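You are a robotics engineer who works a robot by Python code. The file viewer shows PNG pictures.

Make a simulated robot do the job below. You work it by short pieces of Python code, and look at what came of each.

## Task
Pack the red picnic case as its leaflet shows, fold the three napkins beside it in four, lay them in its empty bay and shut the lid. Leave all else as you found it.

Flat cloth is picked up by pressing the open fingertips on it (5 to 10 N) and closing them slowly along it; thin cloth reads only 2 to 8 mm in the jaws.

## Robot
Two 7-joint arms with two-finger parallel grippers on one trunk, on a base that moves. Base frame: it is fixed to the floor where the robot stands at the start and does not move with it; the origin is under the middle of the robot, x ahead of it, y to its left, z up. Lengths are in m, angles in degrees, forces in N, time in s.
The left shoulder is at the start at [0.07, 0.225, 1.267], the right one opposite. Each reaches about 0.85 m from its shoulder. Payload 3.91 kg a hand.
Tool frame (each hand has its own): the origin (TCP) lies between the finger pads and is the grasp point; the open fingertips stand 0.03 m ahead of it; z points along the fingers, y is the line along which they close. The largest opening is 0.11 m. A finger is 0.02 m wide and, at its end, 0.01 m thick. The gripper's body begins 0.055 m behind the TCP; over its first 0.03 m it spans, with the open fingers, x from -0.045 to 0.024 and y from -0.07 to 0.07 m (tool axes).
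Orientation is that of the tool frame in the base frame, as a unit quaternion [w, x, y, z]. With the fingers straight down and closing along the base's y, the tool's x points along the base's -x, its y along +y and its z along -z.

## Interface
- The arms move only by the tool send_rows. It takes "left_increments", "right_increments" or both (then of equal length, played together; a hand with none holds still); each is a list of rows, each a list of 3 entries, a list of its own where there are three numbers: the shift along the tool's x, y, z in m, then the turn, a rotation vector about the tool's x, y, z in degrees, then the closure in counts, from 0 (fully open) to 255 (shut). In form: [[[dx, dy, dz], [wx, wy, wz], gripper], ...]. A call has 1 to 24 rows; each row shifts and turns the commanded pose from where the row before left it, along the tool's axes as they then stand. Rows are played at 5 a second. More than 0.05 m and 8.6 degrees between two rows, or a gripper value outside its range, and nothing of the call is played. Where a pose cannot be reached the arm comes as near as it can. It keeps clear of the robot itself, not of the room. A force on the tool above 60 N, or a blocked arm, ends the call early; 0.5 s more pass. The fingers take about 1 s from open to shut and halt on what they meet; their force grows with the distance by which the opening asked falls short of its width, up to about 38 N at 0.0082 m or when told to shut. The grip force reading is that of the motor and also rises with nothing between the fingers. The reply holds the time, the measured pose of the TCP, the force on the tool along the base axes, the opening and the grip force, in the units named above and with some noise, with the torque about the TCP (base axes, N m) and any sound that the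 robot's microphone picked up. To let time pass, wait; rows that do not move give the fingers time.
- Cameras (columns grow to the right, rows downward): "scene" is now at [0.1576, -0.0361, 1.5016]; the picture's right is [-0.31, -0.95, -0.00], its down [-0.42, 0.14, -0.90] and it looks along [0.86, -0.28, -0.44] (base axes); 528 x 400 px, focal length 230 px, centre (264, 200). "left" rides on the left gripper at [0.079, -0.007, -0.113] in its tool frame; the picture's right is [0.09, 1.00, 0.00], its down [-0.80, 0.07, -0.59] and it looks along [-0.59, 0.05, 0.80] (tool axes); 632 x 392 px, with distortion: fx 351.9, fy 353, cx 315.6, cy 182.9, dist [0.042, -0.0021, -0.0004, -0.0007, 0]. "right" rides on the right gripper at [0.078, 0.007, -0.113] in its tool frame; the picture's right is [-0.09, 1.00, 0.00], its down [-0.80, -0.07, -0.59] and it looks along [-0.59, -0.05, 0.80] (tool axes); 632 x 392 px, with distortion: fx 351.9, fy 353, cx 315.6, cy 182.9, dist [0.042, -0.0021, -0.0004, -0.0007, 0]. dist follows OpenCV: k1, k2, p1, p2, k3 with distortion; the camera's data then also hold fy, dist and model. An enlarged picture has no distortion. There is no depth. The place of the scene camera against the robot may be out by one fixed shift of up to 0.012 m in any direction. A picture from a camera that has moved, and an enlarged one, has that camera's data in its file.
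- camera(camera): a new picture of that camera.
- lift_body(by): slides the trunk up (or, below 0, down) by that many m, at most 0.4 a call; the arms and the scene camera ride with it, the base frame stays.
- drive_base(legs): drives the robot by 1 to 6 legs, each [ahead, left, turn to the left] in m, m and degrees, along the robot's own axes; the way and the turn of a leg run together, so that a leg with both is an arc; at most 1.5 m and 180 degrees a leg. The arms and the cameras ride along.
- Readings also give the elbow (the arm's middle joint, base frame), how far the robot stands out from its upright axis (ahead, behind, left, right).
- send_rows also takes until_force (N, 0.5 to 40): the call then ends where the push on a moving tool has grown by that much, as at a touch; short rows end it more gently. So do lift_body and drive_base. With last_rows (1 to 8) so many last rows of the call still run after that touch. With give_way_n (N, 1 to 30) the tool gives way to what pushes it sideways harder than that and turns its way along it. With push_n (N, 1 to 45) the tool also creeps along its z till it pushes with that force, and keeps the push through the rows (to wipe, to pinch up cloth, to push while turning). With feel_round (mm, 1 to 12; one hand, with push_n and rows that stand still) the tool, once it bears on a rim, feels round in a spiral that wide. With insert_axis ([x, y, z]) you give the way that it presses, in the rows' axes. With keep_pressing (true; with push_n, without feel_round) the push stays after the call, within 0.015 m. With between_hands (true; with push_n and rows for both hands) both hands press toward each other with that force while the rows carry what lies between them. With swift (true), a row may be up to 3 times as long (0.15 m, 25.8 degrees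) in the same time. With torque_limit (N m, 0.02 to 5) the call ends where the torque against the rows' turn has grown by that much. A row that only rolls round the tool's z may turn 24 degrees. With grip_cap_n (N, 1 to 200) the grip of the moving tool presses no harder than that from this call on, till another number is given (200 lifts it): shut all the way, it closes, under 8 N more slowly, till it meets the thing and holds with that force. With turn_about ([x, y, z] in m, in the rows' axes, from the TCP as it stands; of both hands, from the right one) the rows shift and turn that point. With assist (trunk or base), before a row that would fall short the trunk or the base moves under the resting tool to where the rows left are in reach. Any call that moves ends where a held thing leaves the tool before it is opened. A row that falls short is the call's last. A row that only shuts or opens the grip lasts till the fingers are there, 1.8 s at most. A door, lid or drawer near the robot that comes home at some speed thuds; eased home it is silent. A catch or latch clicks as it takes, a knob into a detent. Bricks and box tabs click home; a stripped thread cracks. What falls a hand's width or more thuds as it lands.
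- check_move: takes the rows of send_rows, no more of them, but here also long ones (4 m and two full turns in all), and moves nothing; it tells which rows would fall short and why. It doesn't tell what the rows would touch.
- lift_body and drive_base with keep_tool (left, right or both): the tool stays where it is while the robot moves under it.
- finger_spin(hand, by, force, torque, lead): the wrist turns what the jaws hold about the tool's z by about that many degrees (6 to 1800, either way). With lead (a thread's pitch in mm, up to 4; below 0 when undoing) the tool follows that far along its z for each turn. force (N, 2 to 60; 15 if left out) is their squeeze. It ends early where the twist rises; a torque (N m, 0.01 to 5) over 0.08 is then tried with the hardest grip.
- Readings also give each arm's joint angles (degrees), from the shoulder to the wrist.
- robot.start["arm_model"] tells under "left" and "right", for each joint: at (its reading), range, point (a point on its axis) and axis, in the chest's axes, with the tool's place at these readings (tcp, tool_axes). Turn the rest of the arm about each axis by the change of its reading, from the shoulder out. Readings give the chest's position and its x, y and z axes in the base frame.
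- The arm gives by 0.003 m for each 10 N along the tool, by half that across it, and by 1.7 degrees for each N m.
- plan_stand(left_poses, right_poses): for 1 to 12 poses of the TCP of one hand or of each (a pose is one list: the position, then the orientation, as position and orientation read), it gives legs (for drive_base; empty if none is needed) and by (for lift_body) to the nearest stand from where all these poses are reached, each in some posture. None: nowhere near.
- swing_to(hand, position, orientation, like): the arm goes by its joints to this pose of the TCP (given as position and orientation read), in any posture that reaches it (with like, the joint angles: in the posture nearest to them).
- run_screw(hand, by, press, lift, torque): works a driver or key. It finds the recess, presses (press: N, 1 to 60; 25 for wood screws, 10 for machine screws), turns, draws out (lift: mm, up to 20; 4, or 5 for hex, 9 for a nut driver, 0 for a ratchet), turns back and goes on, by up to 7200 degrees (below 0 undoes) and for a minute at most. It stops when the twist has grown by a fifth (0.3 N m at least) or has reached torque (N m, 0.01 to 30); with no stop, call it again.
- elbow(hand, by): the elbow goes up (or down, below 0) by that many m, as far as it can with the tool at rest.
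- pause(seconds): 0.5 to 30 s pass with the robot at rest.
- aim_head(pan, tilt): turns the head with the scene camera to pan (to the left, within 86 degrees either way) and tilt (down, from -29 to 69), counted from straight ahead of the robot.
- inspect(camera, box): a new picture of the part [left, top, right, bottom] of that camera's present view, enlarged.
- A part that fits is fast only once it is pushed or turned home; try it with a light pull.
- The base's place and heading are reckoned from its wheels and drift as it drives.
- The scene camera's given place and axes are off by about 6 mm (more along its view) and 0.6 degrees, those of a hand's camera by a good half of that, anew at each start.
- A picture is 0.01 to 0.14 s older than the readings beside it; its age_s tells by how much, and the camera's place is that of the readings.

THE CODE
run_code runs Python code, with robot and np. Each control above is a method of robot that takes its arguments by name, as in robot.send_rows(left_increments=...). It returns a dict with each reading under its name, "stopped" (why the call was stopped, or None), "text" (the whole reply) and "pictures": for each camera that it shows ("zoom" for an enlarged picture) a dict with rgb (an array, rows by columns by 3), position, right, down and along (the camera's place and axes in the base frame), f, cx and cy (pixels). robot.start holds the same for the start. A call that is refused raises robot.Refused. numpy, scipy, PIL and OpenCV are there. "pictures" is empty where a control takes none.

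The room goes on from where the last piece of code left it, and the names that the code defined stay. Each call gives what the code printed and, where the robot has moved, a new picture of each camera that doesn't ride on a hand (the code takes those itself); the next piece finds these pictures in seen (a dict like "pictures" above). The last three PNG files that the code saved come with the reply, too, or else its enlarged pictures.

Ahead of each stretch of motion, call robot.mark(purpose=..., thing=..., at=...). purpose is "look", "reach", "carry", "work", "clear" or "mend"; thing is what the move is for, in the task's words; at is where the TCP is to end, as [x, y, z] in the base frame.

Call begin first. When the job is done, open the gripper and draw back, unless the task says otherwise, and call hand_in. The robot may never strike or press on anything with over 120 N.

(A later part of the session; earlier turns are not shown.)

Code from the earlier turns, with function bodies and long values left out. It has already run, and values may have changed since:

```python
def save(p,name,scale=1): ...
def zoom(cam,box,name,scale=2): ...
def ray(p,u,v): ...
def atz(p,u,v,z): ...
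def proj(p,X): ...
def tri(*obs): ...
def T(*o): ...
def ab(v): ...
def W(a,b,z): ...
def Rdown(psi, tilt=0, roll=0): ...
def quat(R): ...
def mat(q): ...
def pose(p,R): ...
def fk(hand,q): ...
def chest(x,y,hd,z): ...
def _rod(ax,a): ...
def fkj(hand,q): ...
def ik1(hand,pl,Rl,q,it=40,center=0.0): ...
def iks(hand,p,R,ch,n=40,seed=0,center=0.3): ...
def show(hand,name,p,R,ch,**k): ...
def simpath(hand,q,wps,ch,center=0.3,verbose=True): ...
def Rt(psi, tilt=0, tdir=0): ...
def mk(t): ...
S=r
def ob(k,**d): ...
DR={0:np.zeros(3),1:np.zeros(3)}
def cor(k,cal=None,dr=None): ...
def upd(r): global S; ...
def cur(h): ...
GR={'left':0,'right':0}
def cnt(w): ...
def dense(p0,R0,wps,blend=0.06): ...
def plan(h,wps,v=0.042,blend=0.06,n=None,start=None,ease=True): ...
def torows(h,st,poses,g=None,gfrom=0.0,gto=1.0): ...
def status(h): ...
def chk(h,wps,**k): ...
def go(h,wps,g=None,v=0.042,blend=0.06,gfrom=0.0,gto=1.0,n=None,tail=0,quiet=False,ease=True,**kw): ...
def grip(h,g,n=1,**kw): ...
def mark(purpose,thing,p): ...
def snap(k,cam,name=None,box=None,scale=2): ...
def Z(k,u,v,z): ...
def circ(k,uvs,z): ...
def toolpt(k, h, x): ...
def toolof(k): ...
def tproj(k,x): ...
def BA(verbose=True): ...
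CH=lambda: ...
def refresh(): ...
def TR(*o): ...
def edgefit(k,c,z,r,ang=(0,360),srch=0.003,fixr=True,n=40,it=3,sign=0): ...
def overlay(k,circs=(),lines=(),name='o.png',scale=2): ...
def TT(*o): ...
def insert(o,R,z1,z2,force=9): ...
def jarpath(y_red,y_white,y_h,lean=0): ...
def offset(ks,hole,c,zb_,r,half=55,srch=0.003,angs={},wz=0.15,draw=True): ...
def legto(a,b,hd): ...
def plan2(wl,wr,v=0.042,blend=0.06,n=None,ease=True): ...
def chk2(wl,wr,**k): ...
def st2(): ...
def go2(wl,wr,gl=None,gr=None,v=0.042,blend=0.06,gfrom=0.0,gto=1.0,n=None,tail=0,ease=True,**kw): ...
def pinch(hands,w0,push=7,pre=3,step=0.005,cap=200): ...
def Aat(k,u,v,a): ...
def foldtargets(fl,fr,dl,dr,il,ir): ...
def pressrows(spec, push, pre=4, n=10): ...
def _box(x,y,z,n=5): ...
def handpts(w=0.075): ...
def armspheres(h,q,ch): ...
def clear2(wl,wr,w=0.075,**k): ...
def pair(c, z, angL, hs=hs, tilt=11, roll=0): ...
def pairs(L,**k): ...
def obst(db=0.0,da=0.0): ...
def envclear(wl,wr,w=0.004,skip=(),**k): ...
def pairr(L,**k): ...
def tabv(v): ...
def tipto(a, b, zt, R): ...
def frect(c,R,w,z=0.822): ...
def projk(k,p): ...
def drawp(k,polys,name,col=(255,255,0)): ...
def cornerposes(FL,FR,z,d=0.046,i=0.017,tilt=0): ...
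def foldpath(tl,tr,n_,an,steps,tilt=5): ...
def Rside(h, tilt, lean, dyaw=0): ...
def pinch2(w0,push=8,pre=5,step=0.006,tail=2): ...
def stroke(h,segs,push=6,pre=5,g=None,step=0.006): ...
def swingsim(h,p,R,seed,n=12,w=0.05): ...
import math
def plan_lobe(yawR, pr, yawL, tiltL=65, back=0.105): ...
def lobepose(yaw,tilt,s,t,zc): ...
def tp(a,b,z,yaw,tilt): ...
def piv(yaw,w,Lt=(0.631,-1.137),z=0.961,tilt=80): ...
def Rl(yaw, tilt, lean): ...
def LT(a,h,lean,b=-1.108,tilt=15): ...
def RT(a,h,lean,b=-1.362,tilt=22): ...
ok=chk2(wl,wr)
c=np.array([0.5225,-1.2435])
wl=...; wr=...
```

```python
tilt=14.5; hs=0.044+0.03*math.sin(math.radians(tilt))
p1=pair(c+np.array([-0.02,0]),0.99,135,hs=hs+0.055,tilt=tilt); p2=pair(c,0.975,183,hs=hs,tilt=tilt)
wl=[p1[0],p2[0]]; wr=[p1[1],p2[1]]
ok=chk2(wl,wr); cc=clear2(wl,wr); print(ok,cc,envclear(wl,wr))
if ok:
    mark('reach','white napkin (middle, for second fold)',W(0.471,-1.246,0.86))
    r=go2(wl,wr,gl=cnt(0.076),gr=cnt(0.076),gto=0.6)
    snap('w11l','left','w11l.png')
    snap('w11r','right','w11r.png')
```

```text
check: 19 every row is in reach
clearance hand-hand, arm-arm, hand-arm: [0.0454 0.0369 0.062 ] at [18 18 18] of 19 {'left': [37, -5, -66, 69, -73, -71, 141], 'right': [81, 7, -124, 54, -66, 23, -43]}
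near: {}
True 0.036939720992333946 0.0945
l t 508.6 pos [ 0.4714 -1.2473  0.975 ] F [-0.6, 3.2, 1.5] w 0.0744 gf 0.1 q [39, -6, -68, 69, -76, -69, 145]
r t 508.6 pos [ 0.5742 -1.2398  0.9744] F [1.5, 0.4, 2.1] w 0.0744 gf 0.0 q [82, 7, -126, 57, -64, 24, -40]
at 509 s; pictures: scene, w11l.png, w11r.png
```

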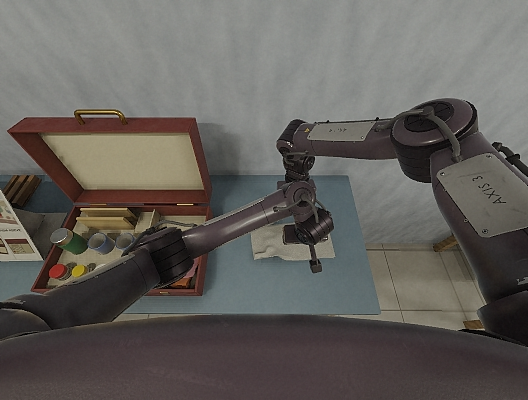

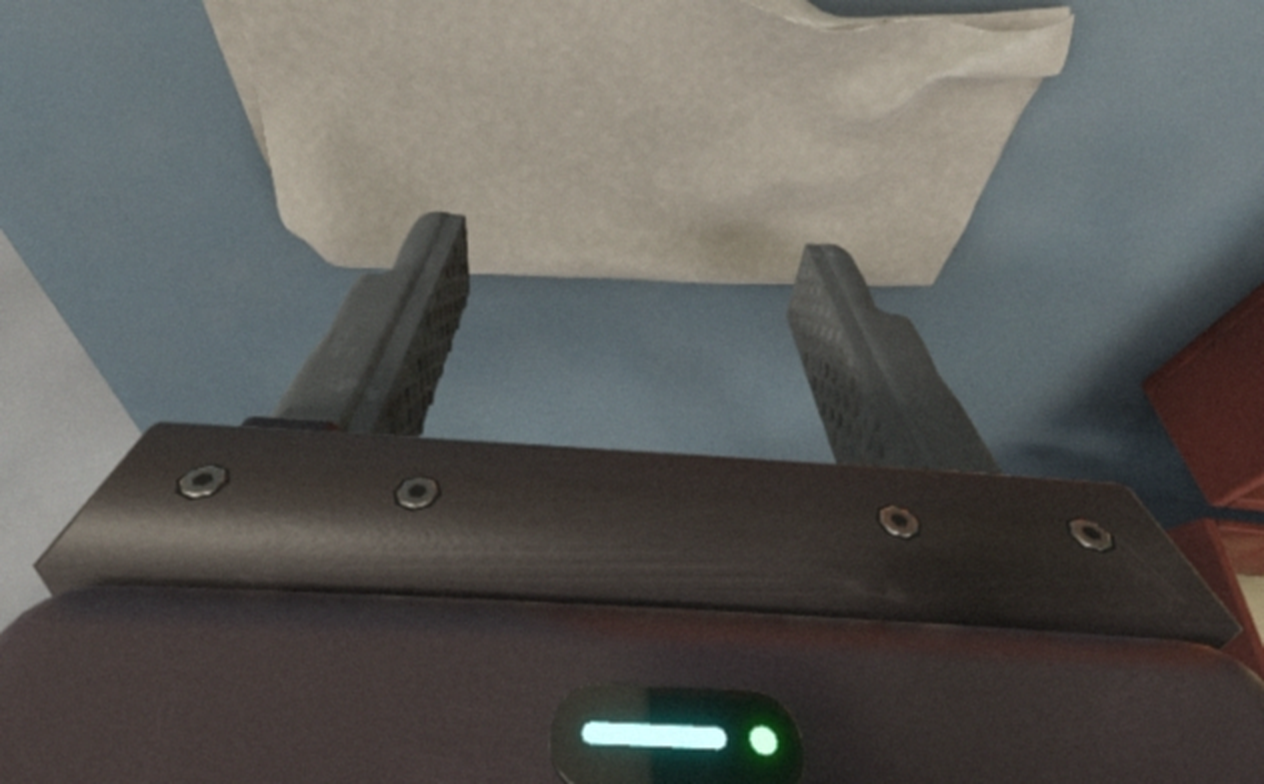

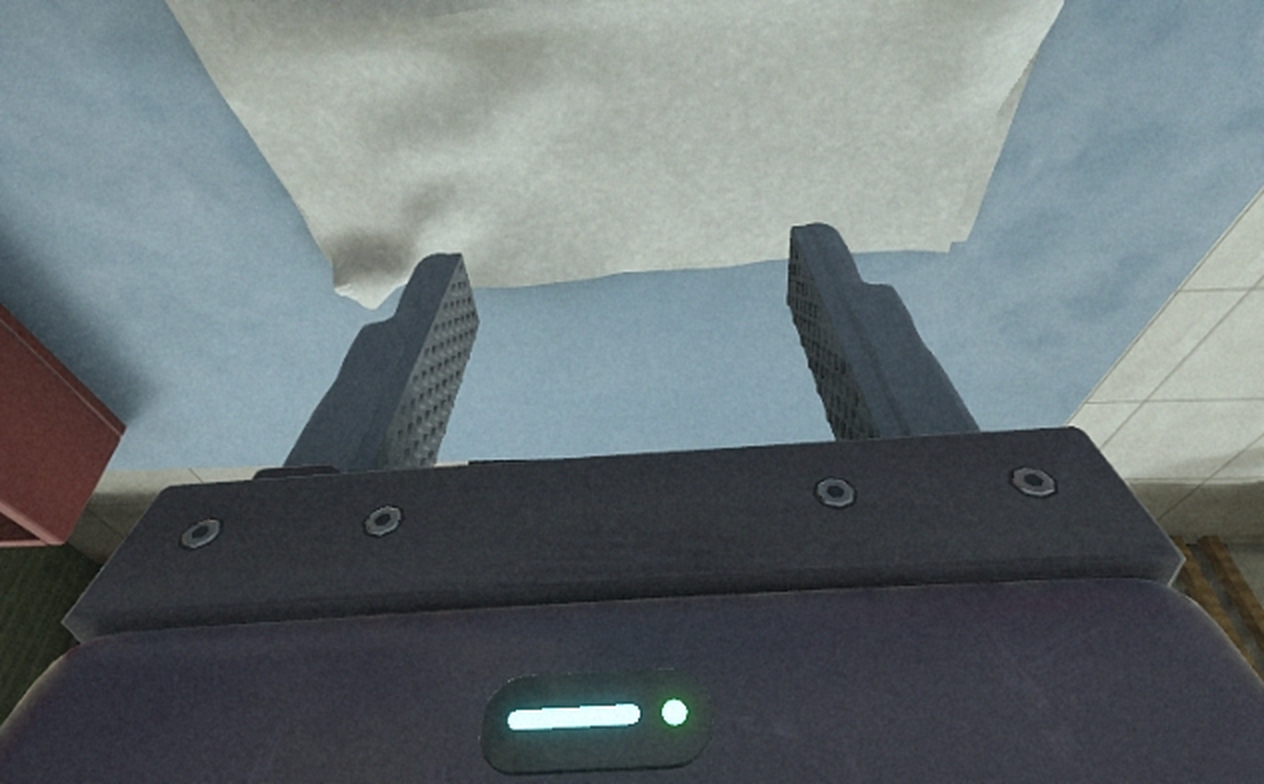

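```python
print(Z('w11l',933,285,0.822),Z('w11l',1068,8,0.826),Z('w11l',283,222,0.824),Z('w11r',968,241,0.822),Z('w11r',948,252,0.825))
mark('reach','white napkin (middle, for second fold)',W(0.471,-1.246,0.86))
r=robot.lift_body(by=-0.113); upd(r); st2(); print(r['stopped'])
snap('w12l','left','w12l.png')
snap('w12r','right','w12r.png')
```

```text
[ 0.5811 -1.0914  0.822 ] [ 0.4558 -1.1098  0.826 ] [ 0.5867 -1.3852  0.824 ] [ 0.4642 -1.3939  0.822 ] [ 0.4608 -1.3852  0.825 ]
l t 510.6 pos [ 0.4705 -1.2473  0.8625] F [0.5, 1.1, 1.9] w 0.0744 gf 0.0 q [38, -6, -68, 70, -76, -70, 145]
r t 510.6 pos [ 0.5745 -1.2402  0.8627] F [0.9, -0.6, 0.6] w 0.0744 gf 0.0 q [82, 7, -126, 57, -64, 24, -40]
None
at 511 s; pictures: scene, w12l.png, w12r.png
```

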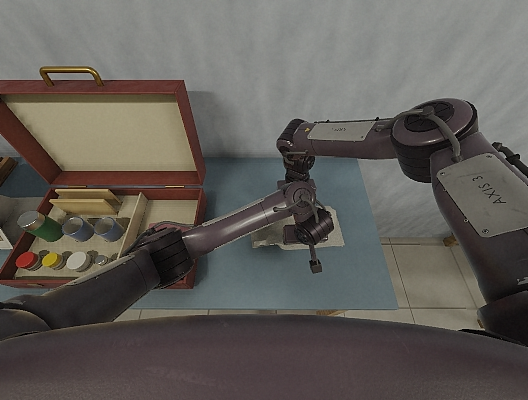

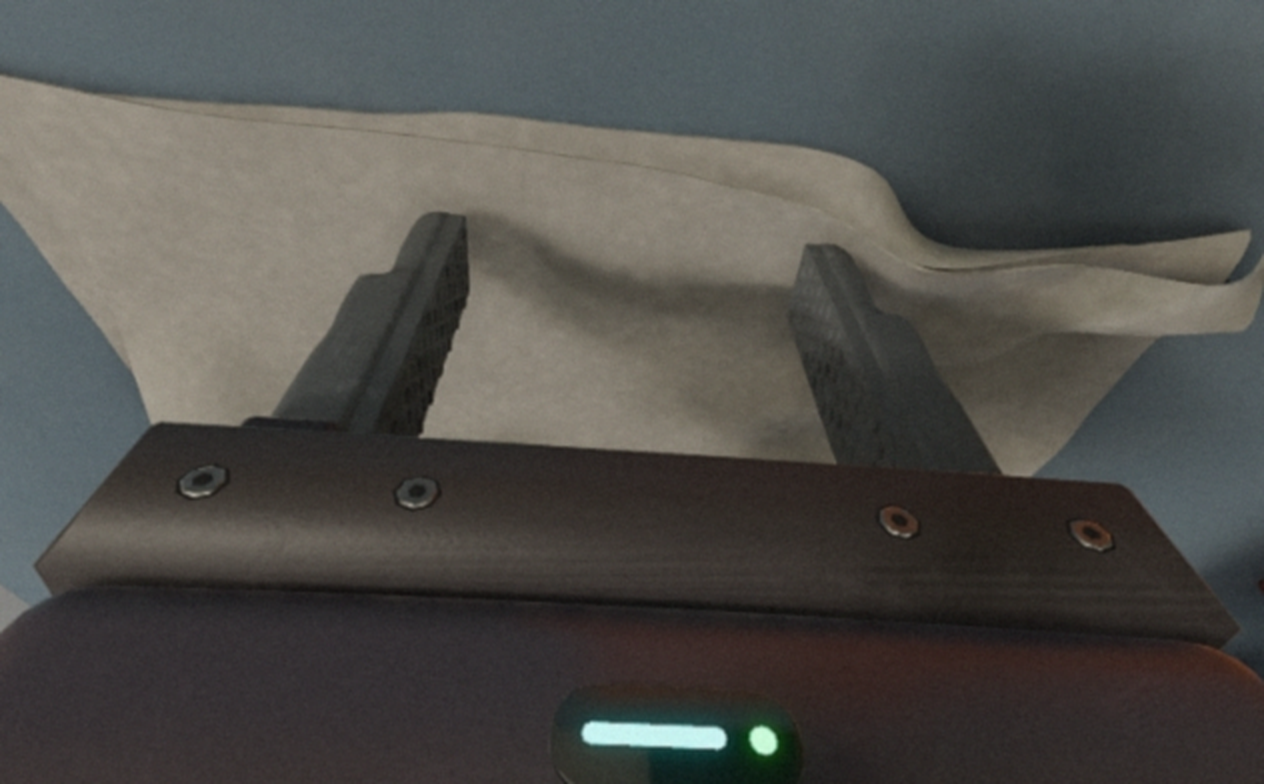

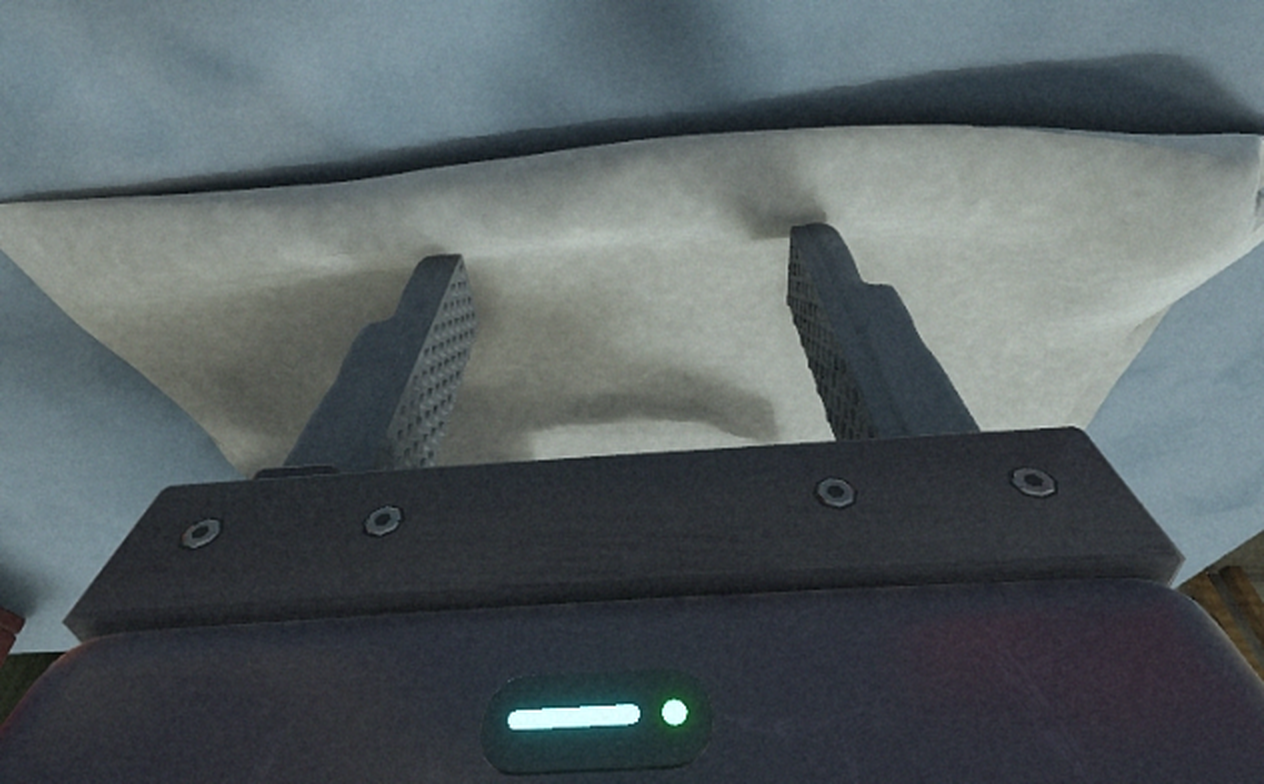

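```python
mark('work','white napkin (pinch middle)',cur('left')[0])
r=pinch2(0.076,pre=7)
st2()
snap('w13l','left','w13l.png')
snap('w13r','right','w13r.png')
```

```text
STOP stopped in row 19 (right hand): the held thing left the tool; the commanded pose is now the measured one
l t 517.0 pos [ 0.4754 -1.2471  0.8535] F [0.7, 1.0, 3.5] w 0.004 gf 1.2 q [39, -5, -70, 68, -72, -68, 142]
r t 517.0 pos [ 0.5718 -1.2412  0.8536] F [0.3, -1.0, 1.4] w 0.0043 gf 0.1 q [81, 7, -126, 56, -63, 23, -40]
    ['stopped in row 19 (right hand): the held thing left the tool; the commanded pose is now the measured one']
l t 517.0 pos [ 0.4754 -1.2471  0.8535] F [0.7, 1.0, 3.5] w 0.004 gf 1.2 q [39, -5, -70, 68, -72, -68, 142]
r t 517.0 pos [ 0.5718 -1.2412  0.8536] F [0.3, -1.0, 1.4] w 0.0043 gf 0.1 q [81, 7, -126, 56, -63, 23, -40]
    ['stopped in row 19 (right hand): the held thing left the tool; the commanded pose is now the measured one']
at 517 s; pictures: scene, w13l.png, w13r.png
```

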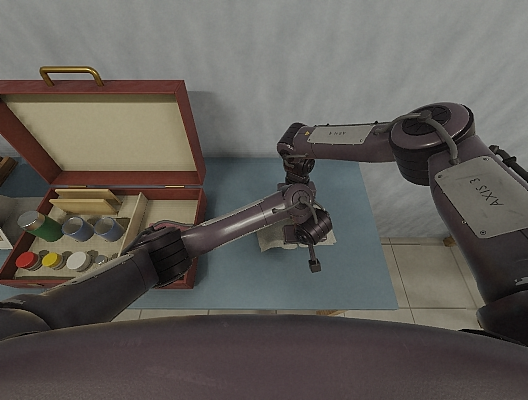

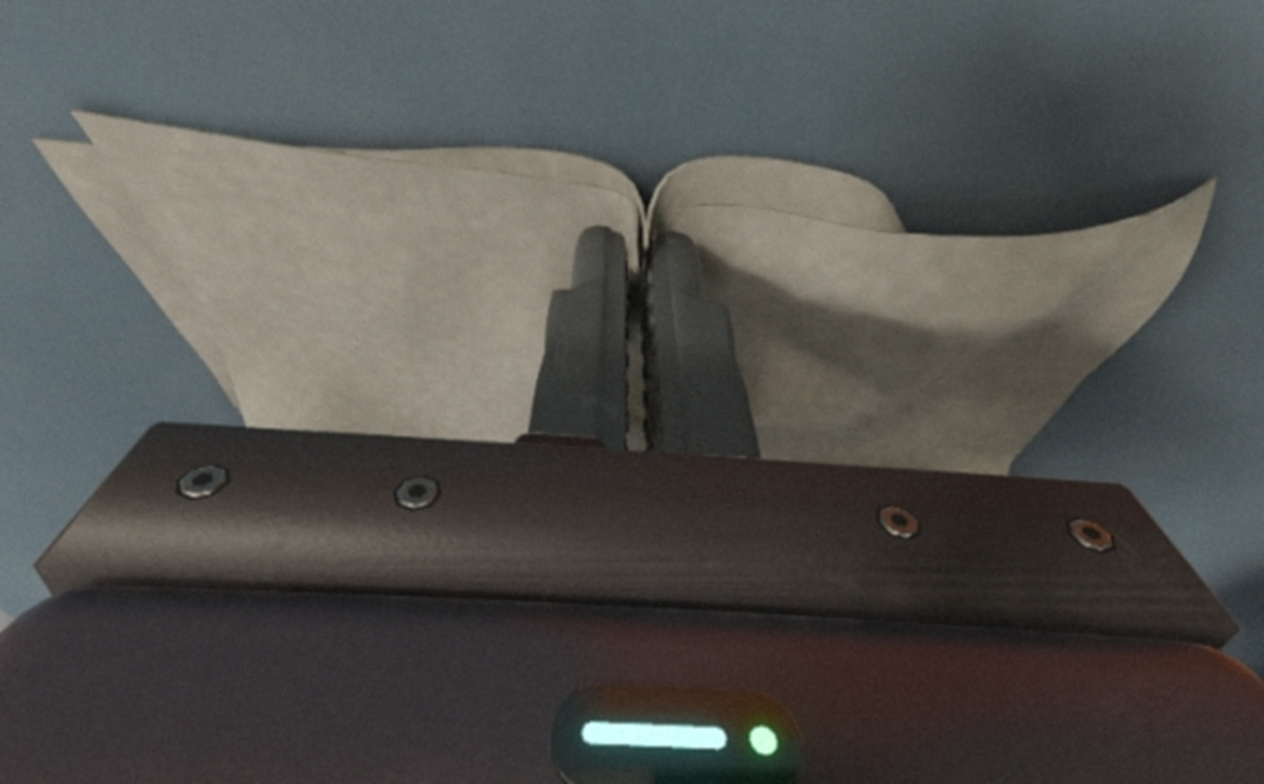

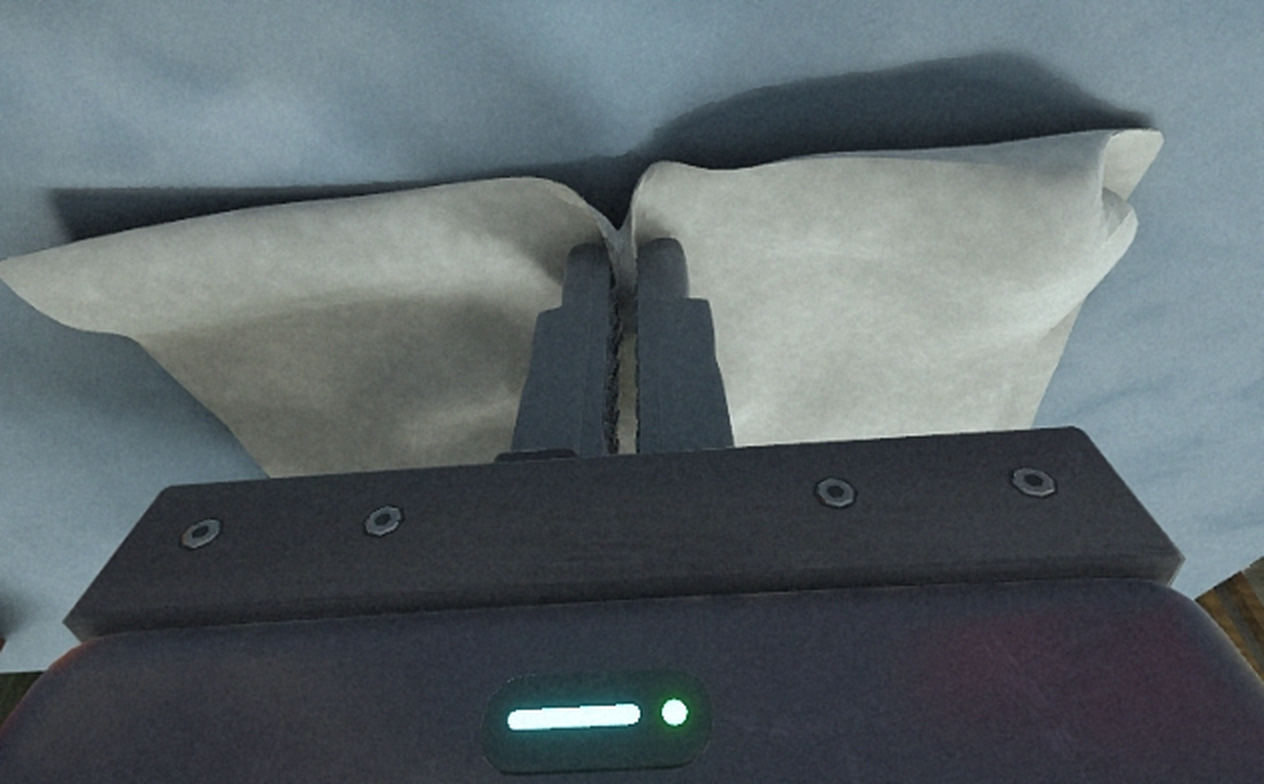

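```python
rows=[[[0,0,0],[0,0,0],255]]*2
r=robot.send_rows(left_increments=rows,right_increments=rows); upd(r); GR['left']=255; GR['right']=255; st2(); print(r['stopped'])
if S['left']['gf']>10 if isinstance(S.get('left',None),dict) and 'gf' in S['left'] else False:
    pass
print({k:v for k,v in r.items() if 'grip' in k or 'open' in k})
```

```text
l t 518.1 pos [ 0.4752 -1.2474  0.8534] F [0.9, 3.0, 4.1] w 0.0028 gf 38.1 q [39, -5, -70, 68, -72, -68, 142]
r t 518.1 pos [ 0.572  -1.2406  0.8535] F [0.4, -1.4, 2.5] w 0.0024 gf 37.9 q [81, 7, -126, 56, -63, 23, -40]
None
{'left_grip_width': 0.0028, 'left_grip_force': 38.1, 'right_grip_width': 0.0024, 'right_grip_force': 37.9}
at 518 s; pictures: scene
```

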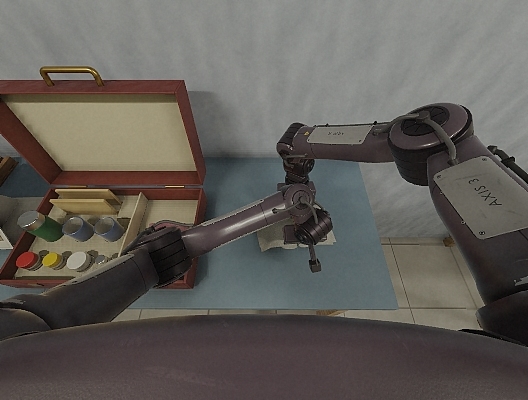

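```python
mark('carry','white napkin',W(0.50,-1.12,1.07))
r=robot.lift_body(by=0.113); upd(r); st2(); print(r['stopped'])
pl,pr=ab(cur('left')[0]),ab(cur('right')[0])
cm=(pl[:2]+pr[:2])/2; h0=np.linalg.norm(pl[:2]-pr[:2])/2; tiph=h0-0.03*math.sin(math.radians(14.5)); print(cm,h0,tiph)
def hsf(t): return tiph+0.03*math.sin(math.radians(t))
L=[(cm,1.015,180,14.5),(np.array([0.515,-1.215]),1.05,150,14),(np.array([0.505,-1.17]),1.07,120,13),(np.array([0.50,-1.13]),1.08,90,12)]
wl=[];wr=[]
for cc_,z,an,t in L:
    a_,b_=pair(cc_,z,an,hs=hsf(t),tilt=t); wl.append(a_); wr.append(b_)
ok=chk2(wl,wr); cc=clear2(wl,wr,w=0.004); print(ok,cc,envclear(wl,wr))
snap('w14l','left','w14l.png')
snap('w14r','right','w14r.png')
```

```text
l t 520.0 pos [ 0.4753 -1.247   0.9652] F [0.9, 1.1, 0.7] w 0.0028 gf 38.1 q [39, -5, -70, 68, -72, -68, 142]
r t 520.0 pos [ 0.5726 -1.2402  0.9654] F [0.6, 0.1, -0.1] w 0.0024 gf 38.3 q [81, 7, -126, 56, -63, 23, -40]
None
[ 0.5239 -1.2436] 0.04875089742763718 0.04123949730600393
check: 16 every row is in reach
clearance hand-hand, arm-arm, hand-arm: [0.0298 0.0278 0.0546] at [13  0  0] of 16 {'left': [0, -22, -3, 108, -31, -111, -57], 'right': [80, 31, -98, 102, -68, -6, 68]}
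near: {}
True 0.02784053347240359 0.1159
at 521 s; pictures: scene, w14l.png, w14r.png
```

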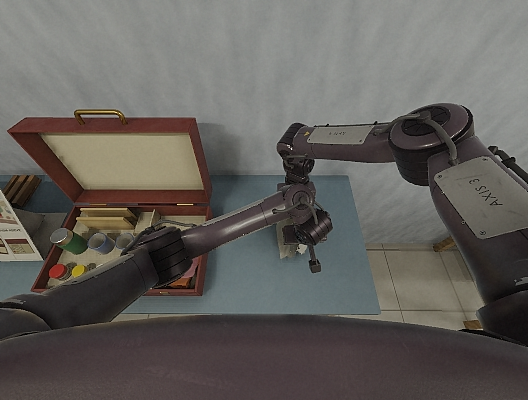

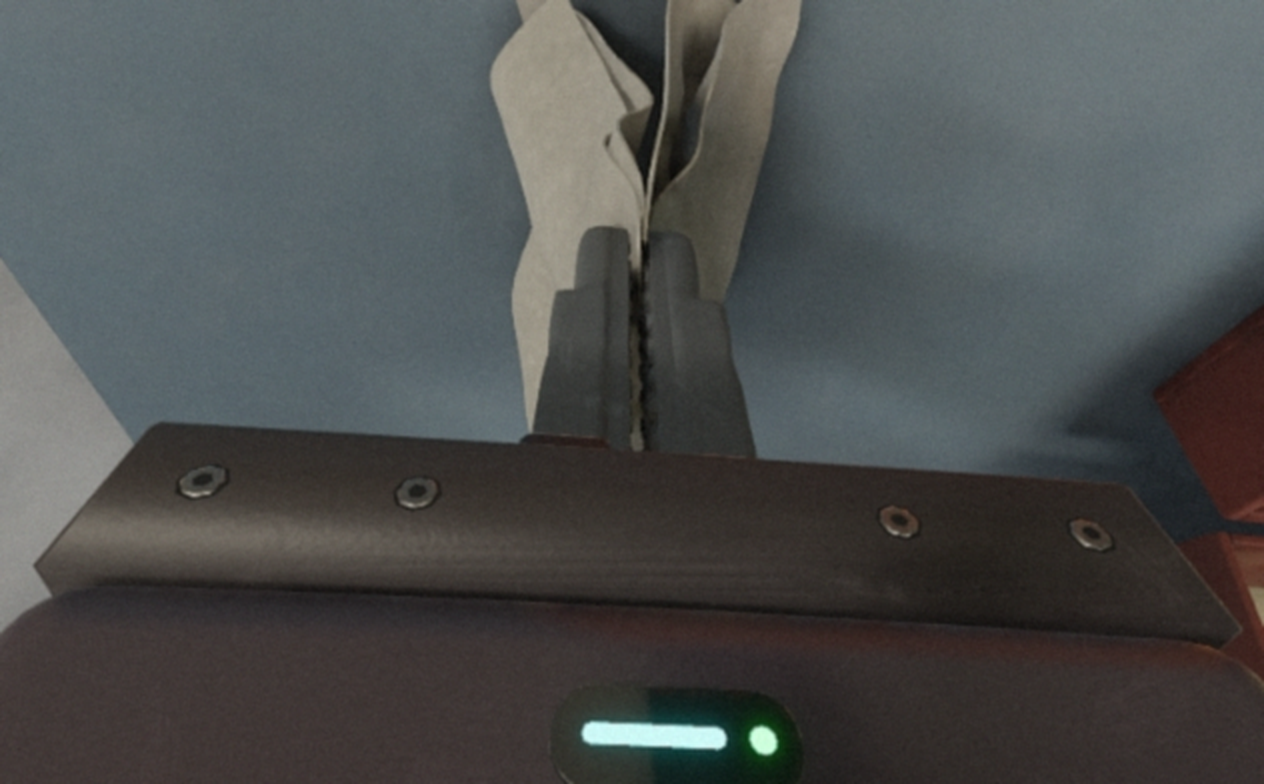

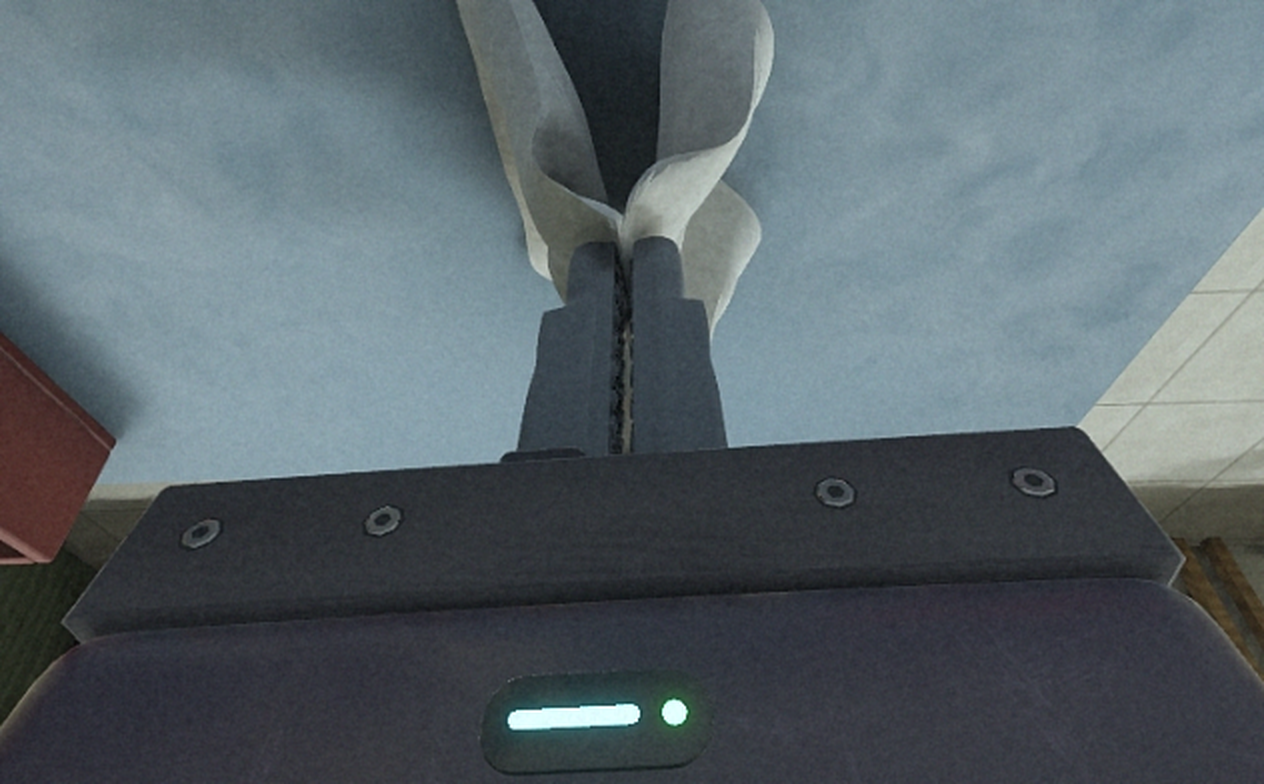

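```python
def mk(L):
    wl=[];wr=[]
    for cc_,z,an,t in L:
        a_,b_=pair(np.array(cc_),z,an,hs=hsf(t),tilt=t); wl.append(a_); wr.append(b_)
    return wl,wr
for L in [[((0.522,-1.238),0.985,170,14.5),((0.515,-1.215),1.015,140,14),((0.505,-1.17),1.05,112,13),((0.50,-1.13),1.08,90,12)],
          [((0.522,-1.24),0.98,165,14),((0.515,-1.22),1.0,130,13),((0.505,-1.17),1.04,102,12),((0.50,-1.13),1.08,90,12)]]:
    wl,wr=mk(L)
    ok=chk2(wl,wr); cc=clear2(wl,wr,w=0.004); print(ok,cc,envclear(wl,wr))
```

```text
check: 15 every row is in reach
clearance hand-hand, arm-arm, hand-arm: [0.031  0.0308 0.0612] at [12  0  0] of 15 {'left': [63, 32, -76, 100, -82, -18, 63], 'right': [78, 31, -95, 102, -69, -8, 67]}
near: {}
True 0.03075217042607495 0.1168
check: 15 every row is in reach
clearance hand-hand, arm-arm, hand-arm: [0.03   0.0304 0.0608] at [10  0 10] of 15 {'left': [63, 32, -76, 100, -82, -18, 63], 'right': [77, 32, -94, 102, -70, -8, 67]}
near: {}
True 0.02998034554928225 0.1174
at 521 s; pictures: scene
```

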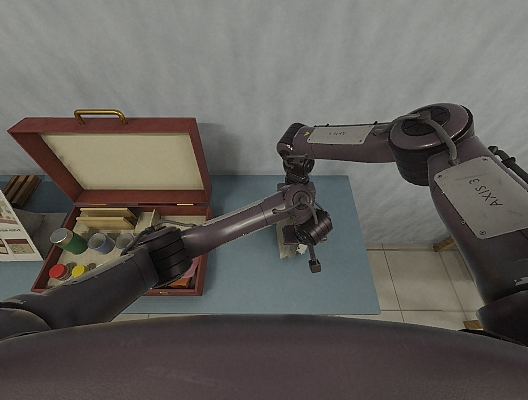

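```python
wl,wr=mk([((0.522,-1.238),0.987,168,14.5),((0.515,-1.215),1.012,138,14),((0.505,-1.17),1.05,110,13),((0.50,-1.13),1.08,90,12)])
mark('carry','white napkin',wl[-1][0])
r=go2(wl,wr,gl=255,gr=255,n=18)
snap('w15s','scene','w15s.png',box=[205,170,325,290])
print(legto(0.07,-0.835,21.1))
```

```text
l t 525.8 pos [ 0.4998 -1.0831  1.0814] F [0.7, 1.1, 1.6] w 0.0028 gf 37.9 q [75, 33, -91, 103, -72, -10, 68]
r t 525.8 pos [ 0.4988 -1.1783  1.0799] F [0.0, -0.1, 0.5] w 0.0024 gf 38.2 q [78, 32, -95, 103, -70, -8, 68]
[-0.004856553545693563, 0.29172188502489277, 0.10000000000000142]
at 526 s; pictures: scene, w15s.png
```

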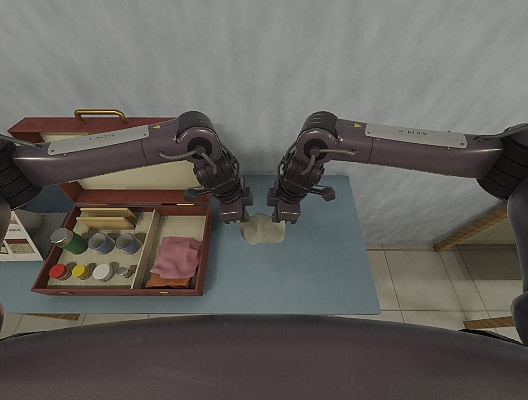

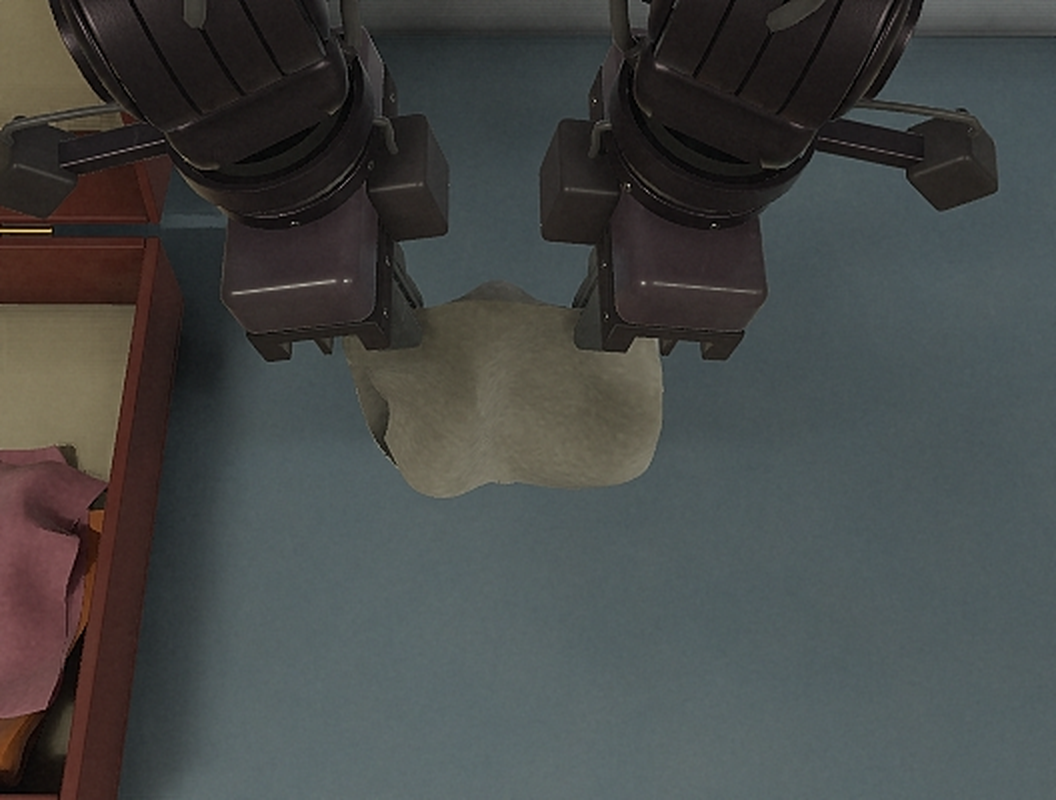

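```python
snap('w15l','left','w15l.png')
snap('w15r','right','w15r.png')
snap('w15z','scene','w15z.png',box=[235,205,295,255])
```

```text
at 527 s; pictures: w15l.png, w15r.png, w15z.png
```

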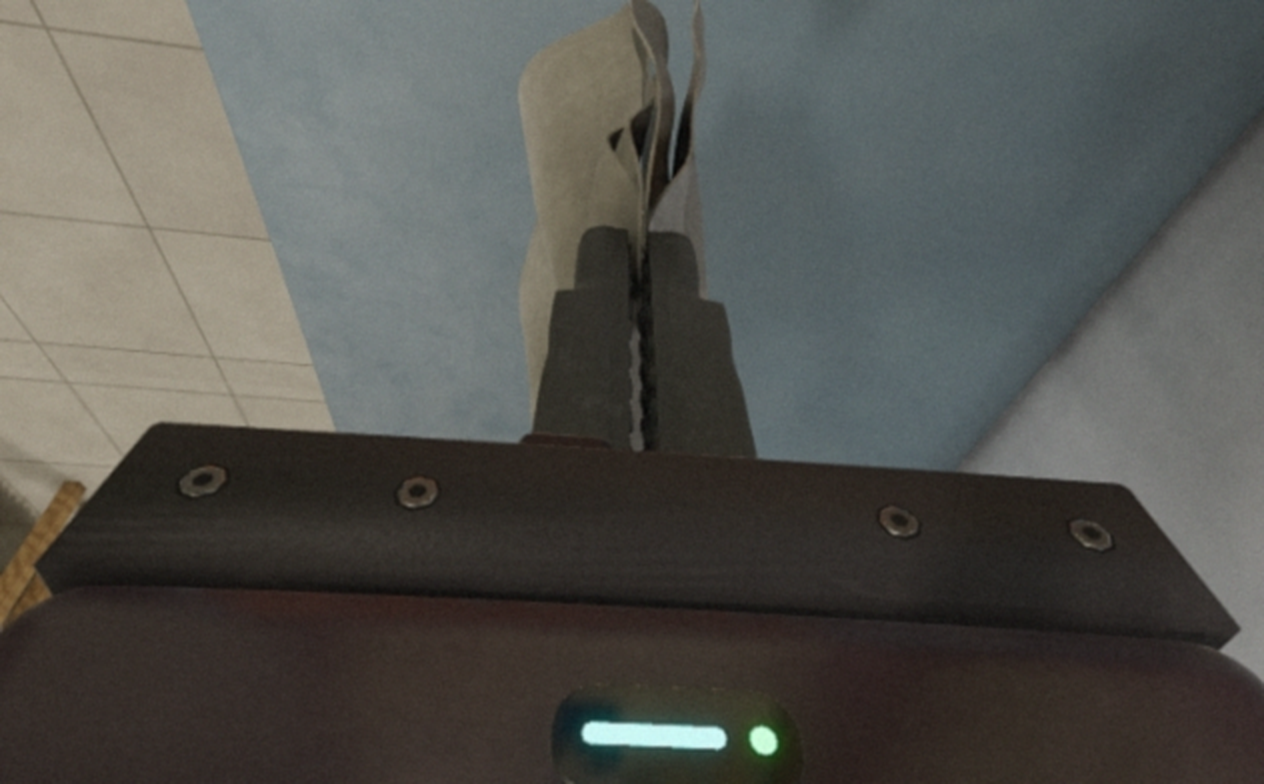

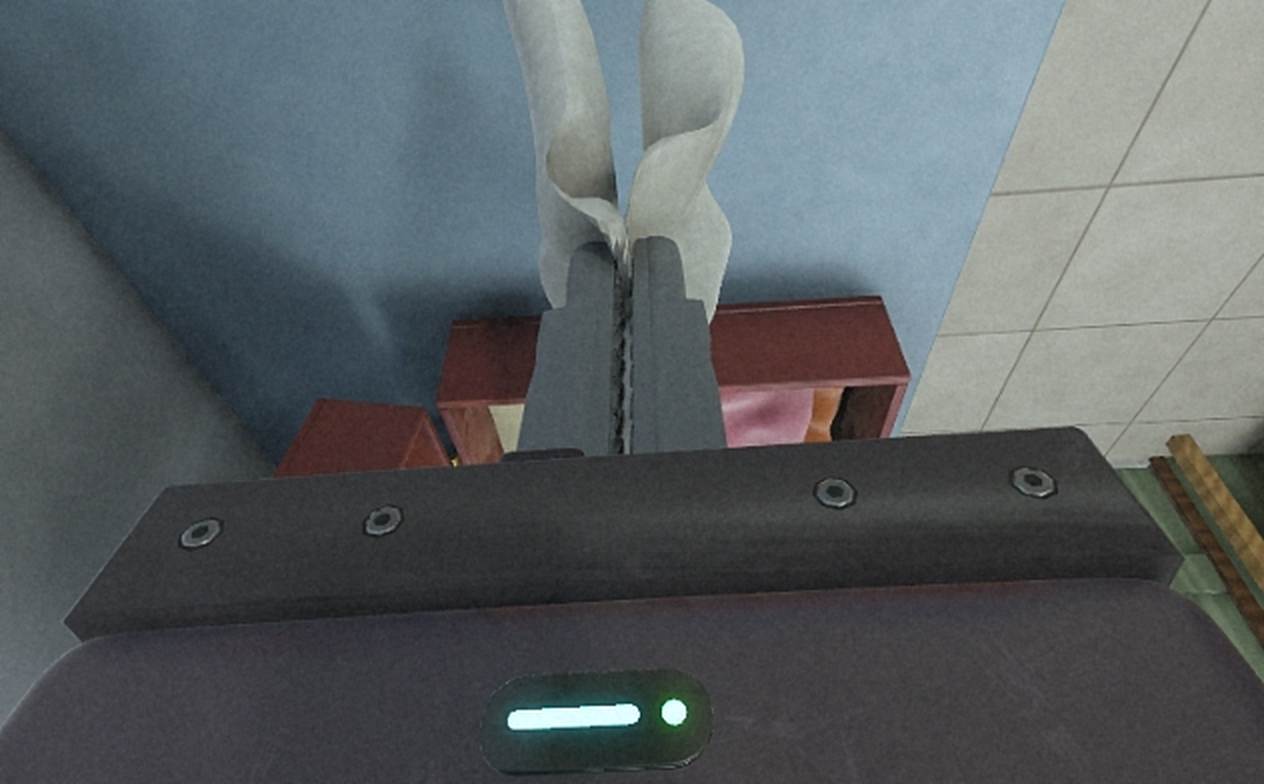

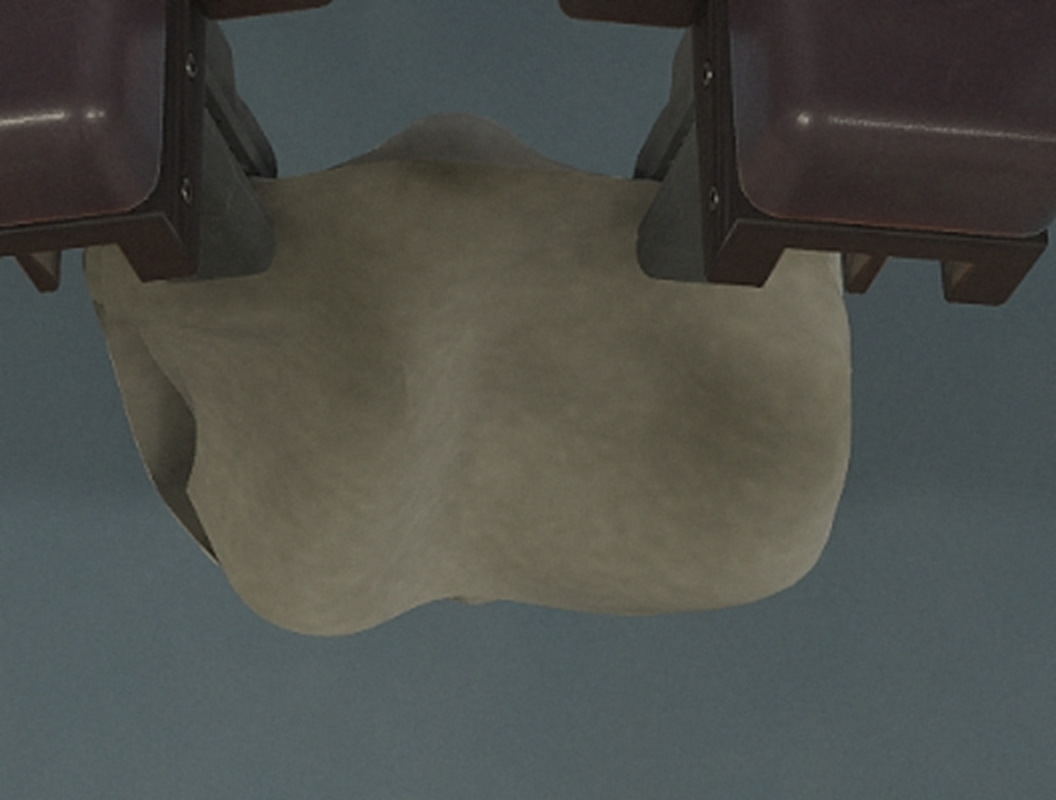

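```python
leg=legto(0.07,-0.835,21.1)
mark('carry','white napkin',W(0.495,-0.79,1.08))
r=robot.drive_base(legs=[leg]); upd(r); st2(); print(r['stopped'])
REF=7; DR[7]=np.zeros(3)
snap('w16s','scene','w16s.png',box=[150,110,380,310])
```

```text
l t 529.4 pos [ 0.4968 -0.784   1.0808] F [2.0, -0.5, 1.4] w 0.0028 gf 38.0 q [75, 33, -91, 104, -72, -10, 68]
r t 529.4 pos [ 0.497  -0.8787  1.0803] F [1.4, 0.4, 0.1] w 0.0024 gf 38.1 q [78, 32, -95, 103, -70, -8, 68]
None
at 530 s; pictures: scene, w16s.png
```

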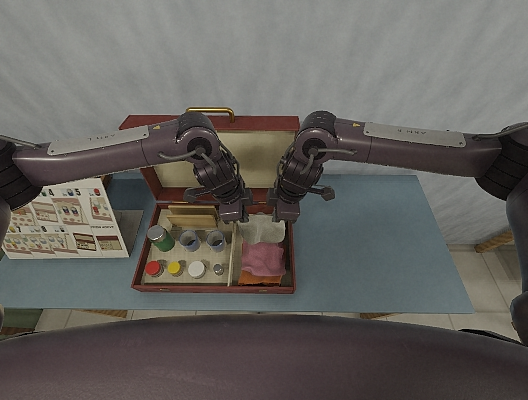

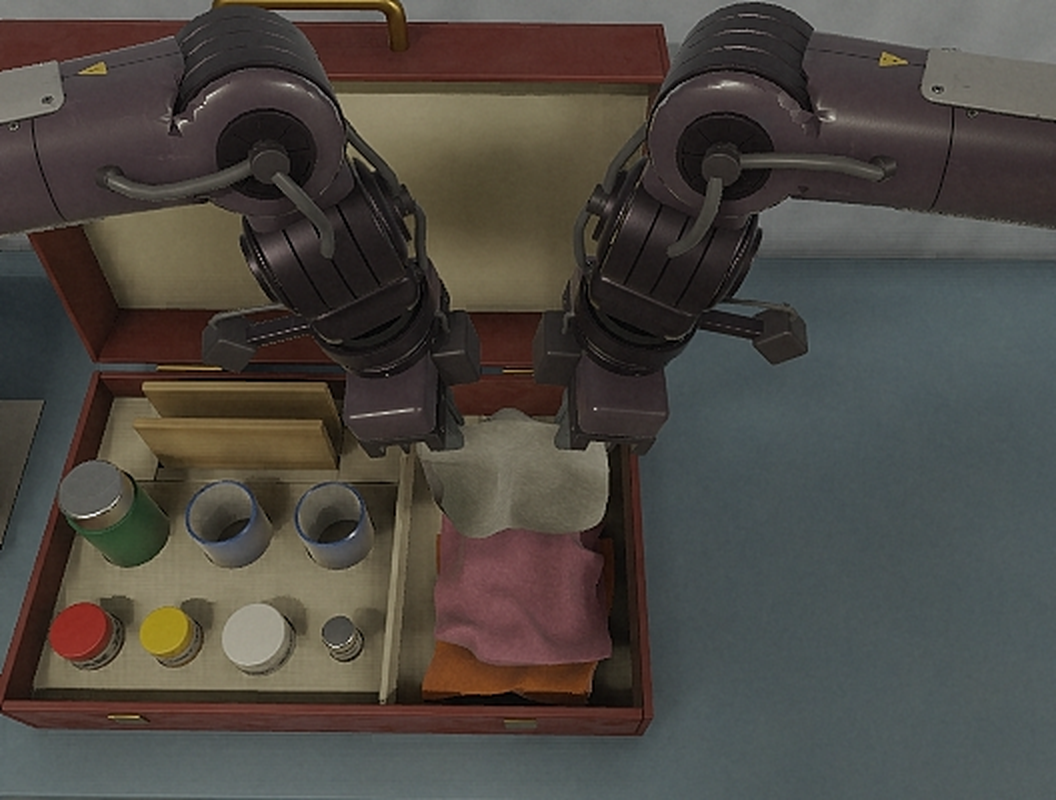

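```python
print('front right rim',Z('w16s',652,718,0.893),'front left rim',Z('w16s',2,708,0.893),'back left rim',Z('w16s',97,373,0.893))
print('divider',Z('w16s',384,700,0.877),Z('w16s',408,455,0.877))
print('pink',Z('w16s',436,635,0.85),Z('w16s',610,656,0.85),Z('w16s',440,545,0.85),Z('w16s',600,545,0.85))
print('orange',Z('w16s',423,697,0.84),Z('w16s',588,700,0.84))
snap('w16l','left','w16l.png'); snap('w16r','right','w16r.png')
```

```text
front right rim [ 0.3389 -0.9371  0.893 ] front left rim [ 0.3512 -0.4489  0.893 ] back left rim [ 0.6458 -0.4508  0.893 ]
divider [ 0.3573 -0.7336  0.877 ] [ 0.5668 -0.7402  0.877 ]
pink [ 0.4142 -0.7692  0.85  ] [ 0.3956 -0.9125  0.85  ] [ 0.4924 -0.7695  0.85  ] [ 0.491  -0.9094  0.85  ]
orange [ 0.367  -0.7597  0.84  ] [ 0.3633 -0.8935  0.84  ]
at 530 s; pictures: w16l.png, w16r.png
```

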